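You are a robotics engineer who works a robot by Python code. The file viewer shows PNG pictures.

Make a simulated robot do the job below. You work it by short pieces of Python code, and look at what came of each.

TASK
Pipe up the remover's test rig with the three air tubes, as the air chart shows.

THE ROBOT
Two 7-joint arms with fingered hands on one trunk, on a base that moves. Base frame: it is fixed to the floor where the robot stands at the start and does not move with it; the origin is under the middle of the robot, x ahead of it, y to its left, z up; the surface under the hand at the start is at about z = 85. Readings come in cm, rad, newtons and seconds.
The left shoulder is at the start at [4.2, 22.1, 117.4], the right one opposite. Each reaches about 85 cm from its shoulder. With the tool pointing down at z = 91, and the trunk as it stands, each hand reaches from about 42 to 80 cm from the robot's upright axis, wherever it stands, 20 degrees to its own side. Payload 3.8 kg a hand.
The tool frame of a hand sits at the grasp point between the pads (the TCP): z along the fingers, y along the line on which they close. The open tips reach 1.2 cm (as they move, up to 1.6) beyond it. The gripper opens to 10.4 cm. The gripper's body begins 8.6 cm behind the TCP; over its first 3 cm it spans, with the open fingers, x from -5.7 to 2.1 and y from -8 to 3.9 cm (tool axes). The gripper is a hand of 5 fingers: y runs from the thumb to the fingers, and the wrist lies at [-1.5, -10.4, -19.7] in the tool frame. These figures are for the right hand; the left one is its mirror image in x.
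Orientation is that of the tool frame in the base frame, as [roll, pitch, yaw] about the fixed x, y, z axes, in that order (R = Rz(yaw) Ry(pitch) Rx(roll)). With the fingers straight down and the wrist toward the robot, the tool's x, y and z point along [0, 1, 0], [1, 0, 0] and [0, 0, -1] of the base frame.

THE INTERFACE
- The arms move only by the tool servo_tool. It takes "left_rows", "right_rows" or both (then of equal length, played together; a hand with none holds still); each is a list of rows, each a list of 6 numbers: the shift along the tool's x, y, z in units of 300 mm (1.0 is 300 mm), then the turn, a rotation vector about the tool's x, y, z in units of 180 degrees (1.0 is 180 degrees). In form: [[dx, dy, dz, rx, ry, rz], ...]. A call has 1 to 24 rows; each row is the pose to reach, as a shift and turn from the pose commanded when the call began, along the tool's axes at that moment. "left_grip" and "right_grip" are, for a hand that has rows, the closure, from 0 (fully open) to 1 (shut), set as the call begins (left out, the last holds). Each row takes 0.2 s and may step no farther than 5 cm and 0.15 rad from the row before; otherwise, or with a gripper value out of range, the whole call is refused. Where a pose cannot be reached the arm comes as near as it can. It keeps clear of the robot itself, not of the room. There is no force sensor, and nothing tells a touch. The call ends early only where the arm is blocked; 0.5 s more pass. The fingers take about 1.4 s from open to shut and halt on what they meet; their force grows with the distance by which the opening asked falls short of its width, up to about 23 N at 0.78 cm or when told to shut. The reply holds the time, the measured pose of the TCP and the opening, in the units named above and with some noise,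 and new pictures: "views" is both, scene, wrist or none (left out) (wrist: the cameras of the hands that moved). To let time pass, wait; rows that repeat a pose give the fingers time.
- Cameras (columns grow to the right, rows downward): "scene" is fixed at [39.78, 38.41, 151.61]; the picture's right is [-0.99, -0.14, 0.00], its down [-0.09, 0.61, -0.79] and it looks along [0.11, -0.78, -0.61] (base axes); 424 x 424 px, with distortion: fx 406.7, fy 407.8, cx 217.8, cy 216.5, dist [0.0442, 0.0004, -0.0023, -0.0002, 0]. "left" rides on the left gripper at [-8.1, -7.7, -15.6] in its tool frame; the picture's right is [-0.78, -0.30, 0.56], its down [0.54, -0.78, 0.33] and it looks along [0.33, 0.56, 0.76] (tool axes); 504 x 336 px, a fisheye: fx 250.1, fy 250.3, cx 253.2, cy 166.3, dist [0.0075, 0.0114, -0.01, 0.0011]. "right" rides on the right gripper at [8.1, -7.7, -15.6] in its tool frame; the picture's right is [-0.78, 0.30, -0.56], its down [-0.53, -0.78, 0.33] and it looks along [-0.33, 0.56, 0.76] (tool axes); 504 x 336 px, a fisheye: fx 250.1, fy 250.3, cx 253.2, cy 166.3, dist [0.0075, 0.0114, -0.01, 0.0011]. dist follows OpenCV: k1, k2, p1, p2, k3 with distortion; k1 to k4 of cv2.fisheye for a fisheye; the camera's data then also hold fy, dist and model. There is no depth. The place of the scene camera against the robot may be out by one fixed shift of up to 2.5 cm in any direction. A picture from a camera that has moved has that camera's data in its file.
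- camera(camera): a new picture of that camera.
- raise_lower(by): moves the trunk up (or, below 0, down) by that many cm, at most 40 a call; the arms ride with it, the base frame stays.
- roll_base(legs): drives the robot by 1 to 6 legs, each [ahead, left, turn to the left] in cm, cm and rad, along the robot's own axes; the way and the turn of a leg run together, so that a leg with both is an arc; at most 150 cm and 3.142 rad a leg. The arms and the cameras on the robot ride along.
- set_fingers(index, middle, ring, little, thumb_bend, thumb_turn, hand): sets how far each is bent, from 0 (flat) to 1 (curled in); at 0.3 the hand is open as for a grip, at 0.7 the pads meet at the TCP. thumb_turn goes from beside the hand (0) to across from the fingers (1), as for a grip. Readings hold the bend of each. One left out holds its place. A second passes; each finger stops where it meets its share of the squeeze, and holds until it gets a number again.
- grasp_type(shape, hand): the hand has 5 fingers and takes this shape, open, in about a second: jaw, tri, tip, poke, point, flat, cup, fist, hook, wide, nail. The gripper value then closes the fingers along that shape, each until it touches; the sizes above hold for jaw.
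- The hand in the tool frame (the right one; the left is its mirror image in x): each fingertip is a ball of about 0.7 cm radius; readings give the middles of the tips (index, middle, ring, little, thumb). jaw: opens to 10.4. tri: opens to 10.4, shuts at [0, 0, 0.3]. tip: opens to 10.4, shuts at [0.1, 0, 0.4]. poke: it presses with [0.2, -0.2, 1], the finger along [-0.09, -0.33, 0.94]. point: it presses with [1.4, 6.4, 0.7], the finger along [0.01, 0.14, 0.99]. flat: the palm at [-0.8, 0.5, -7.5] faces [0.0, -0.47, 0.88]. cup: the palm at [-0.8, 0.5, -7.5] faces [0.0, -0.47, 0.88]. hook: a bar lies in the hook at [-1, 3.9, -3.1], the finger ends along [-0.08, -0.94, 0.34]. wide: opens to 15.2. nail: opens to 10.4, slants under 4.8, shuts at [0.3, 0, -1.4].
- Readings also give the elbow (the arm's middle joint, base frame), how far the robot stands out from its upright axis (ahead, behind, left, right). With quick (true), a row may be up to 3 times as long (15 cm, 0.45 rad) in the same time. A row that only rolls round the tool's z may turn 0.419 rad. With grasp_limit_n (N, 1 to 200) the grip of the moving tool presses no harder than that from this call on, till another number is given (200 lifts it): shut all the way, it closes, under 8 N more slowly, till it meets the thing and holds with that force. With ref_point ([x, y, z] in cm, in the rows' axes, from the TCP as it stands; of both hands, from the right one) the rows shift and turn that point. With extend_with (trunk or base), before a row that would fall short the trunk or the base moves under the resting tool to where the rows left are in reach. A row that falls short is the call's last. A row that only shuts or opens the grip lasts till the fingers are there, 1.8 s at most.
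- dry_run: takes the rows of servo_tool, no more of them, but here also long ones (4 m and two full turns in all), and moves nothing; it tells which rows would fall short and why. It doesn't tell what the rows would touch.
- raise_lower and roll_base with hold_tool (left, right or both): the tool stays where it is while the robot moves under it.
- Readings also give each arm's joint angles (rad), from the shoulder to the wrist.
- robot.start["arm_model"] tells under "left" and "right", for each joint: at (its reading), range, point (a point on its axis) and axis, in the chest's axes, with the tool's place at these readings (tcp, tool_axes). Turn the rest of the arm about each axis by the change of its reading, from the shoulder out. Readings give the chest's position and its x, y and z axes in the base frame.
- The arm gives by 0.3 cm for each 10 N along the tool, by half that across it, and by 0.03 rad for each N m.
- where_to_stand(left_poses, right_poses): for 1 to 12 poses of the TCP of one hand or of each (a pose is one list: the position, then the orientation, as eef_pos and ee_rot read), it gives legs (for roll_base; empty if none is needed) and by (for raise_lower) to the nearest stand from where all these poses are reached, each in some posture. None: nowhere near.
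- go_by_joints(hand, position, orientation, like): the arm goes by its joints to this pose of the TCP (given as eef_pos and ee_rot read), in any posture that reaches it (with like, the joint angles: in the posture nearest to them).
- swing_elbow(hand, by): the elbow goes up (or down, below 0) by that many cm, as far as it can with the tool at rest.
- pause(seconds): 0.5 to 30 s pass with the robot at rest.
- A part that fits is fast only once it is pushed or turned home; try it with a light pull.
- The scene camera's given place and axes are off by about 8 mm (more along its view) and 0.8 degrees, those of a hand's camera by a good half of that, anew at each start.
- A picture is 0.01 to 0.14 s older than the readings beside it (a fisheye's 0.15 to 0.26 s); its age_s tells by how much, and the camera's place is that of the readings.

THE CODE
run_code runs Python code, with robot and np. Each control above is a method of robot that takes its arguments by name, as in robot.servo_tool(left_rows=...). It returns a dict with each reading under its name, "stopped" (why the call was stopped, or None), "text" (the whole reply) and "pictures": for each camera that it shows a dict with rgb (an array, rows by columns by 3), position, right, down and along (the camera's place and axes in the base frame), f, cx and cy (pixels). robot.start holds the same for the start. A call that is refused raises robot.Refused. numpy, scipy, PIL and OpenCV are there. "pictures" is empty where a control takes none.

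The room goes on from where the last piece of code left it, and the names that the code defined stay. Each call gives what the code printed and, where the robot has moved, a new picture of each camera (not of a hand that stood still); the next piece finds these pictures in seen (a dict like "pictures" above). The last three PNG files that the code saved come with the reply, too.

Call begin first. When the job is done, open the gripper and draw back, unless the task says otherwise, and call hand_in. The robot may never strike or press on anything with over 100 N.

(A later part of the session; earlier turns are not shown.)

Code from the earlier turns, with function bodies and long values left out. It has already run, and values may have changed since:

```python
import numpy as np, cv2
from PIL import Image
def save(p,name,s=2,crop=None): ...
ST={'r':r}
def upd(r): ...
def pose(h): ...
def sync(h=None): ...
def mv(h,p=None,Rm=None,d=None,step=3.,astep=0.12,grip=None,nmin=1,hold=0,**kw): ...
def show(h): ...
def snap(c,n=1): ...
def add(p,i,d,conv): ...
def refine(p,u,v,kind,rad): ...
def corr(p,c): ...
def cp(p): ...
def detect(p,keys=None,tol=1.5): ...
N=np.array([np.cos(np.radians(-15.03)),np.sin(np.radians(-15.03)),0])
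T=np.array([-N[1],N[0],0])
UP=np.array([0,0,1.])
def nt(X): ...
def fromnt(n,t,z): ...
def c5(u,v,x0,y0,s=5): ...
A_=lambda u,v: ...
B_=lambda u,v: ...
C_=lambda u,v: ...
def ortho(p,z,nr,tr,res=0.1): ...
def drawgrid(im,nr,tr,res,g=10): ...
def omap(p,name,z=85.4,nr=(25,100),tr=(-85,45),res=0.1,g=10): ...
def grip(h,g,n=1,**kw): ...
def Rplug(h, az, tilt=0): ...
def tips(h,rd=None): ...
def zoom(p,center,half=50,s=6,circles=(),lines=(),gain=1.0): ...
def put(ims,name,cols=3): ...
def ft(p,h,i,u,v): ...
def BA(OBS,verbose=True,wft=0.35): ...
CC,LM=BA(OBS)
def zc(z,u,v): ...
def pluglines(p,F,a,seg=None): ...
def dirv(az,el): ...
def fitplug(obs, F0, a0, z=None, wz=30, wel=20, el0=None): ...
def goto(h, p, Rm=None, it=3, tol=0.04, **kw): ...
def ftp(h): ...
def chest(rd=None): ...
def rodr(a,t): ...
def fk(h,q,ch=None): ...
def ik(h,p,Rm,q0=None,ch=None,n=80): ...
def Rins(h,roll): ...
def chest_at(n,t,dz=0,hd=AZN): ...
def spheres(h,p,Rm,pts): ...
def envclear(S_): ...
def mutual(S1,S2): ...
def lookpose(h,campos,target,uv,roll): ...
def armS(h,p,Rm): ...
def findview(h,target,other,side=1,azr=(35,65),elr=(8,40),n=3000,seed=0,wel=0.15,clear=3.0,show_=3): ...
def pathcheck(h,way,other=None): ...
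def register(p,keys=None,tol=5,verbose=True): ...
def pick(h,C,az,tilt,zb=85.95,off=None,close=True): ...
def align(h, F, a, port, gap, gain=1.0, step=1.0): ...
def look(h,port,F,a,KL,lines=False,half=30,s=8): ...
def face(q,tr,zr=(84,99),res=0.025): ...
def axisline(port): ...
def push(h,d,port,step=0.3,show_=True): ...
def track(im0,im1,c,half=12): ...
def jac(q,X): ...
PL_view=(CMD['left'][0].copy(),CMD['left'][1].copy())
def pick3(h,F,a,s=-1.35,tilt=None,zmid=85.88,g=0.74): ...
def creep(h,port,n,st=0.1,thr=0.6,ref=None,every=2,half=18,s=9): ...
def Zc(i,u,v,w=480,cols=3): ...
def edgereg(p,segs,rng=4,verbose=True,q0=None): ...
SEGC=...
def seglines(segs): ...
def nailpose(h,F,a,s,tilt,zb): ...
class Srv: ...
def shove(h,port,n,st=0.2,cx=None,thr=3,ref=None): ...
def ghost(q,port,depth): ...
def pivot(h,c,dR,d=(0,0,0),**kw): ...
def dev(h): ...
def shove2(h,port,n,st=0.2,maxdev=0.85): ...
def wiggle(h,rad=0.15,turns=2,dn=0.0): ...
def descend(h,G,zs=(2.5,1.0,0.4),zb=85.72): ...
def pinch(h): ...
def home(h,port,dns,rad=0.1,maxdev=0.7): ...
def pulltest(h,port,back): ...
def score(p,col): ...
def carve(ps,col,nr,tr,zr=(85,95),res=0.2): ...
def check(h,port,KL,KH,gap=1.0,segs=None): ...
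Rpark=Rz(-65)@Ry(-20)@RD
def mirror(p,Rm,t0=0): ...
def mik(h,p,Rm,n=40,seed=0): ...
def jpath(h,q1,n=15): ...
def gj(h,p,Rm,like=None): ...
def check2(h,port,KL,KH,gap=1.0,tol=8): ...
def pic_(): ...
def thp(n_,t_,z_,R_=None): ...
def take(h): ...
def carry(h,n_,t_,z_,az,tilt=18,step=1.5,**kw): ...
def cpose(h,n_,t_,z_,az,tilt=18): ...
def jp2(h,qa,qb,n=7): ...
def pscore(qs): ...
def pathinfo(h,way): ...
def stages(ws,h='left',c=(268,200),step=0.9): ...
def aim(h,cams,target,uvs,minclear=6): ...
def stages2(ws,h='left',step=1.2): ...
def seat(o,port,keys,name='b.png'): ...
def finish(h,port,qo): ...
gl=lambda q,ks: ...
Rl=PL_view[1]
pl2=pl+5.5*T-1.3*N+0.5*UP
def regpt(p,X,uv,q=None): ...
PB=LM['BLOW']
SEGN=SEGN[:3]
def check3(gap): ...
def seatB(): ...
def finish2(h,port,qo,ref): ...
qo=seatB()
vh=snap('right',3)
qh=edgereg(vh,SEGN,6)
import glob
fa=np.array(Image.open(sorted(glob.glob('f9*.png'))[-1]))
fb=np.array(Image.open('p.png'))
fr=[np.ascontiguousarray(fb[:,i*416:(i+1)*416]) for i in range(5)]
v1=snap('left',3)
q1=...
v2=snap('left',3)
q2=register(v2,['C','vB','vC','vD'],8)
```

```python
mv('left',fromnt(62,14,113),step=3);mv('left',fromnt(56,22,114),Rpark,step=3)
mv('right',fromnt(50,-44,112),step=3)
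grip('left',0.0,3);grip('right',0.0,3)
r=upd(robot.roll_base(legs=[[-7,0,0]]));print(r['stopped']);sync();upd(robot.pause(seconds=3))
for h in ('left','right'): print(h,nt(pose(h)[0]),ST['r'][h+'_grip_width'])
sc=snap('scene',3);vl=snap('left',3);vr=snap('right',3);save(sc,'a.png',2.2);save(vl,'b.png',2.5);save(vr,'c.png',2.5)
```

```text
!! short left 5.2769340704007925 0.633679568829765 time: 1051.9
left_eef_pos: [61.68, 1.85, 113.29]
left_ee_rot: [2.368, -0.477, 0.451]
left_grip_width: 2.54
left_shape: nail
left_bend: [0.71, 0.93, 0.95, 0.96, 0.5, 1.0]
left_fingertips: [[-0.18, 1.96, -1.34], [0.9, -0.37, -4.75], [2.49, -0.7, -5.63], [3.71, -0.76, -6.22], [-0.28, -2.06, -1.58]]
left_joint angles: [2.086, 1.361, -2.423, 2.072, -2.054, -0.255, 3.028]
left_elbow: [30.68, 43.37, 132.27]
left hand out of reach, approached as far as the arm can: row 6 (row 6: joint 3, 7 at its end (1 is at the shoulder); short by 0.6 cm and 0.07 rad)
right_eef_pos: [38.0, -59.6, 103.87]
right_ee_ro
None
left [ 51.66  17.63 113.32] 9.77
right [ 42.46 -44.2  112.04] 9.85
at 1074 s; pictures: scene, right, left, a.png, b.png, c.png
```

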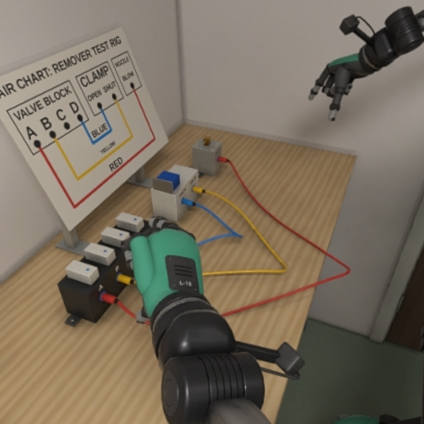

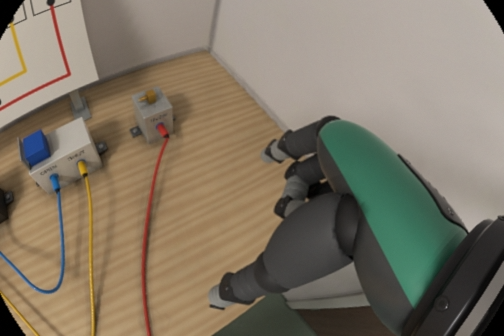

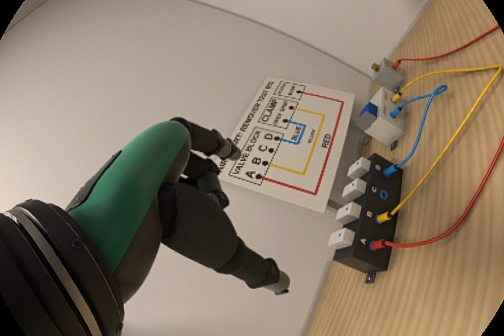

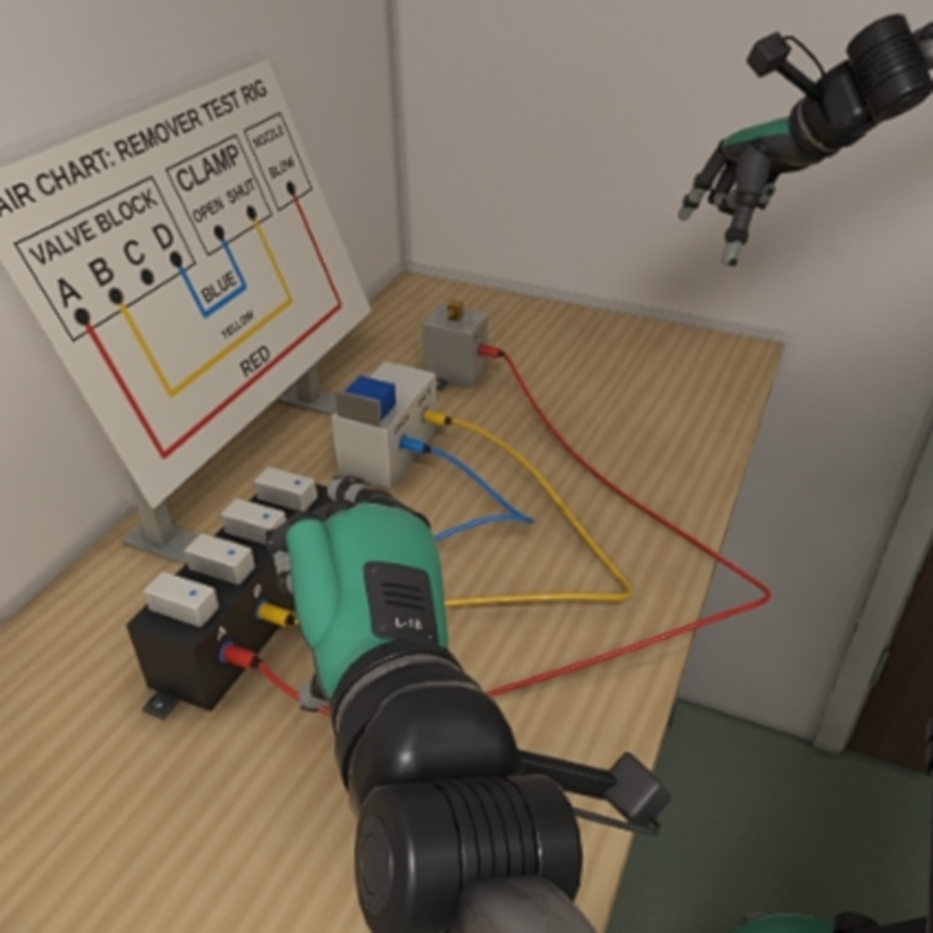

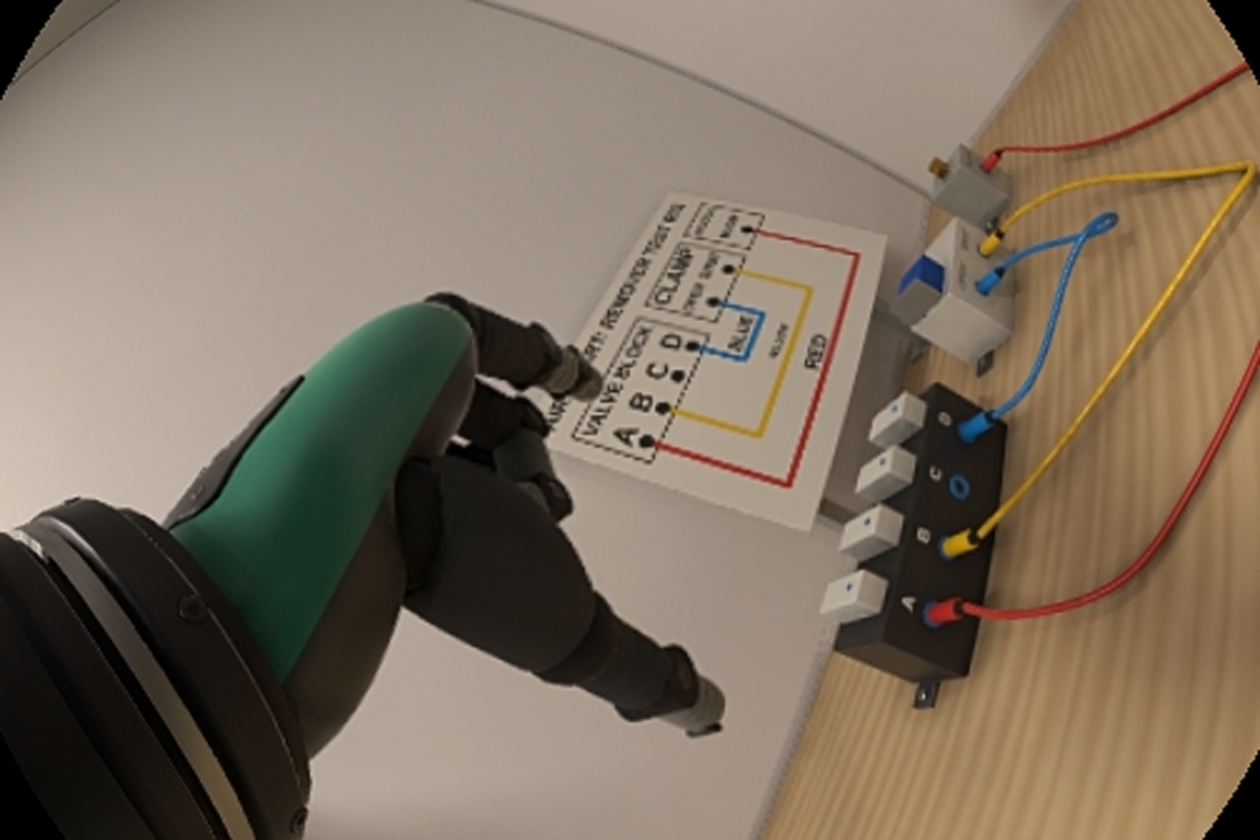

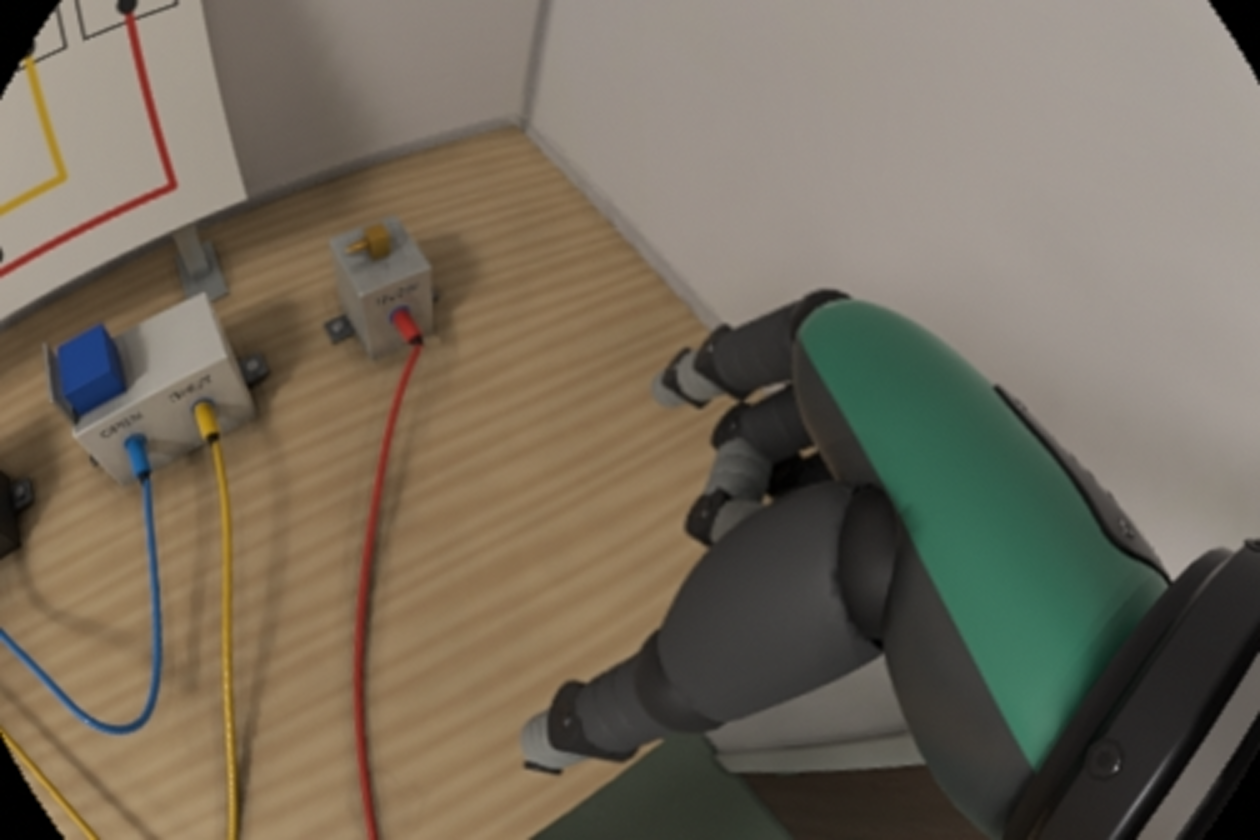

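Request:
hand_in()

```text
Handed in.
```

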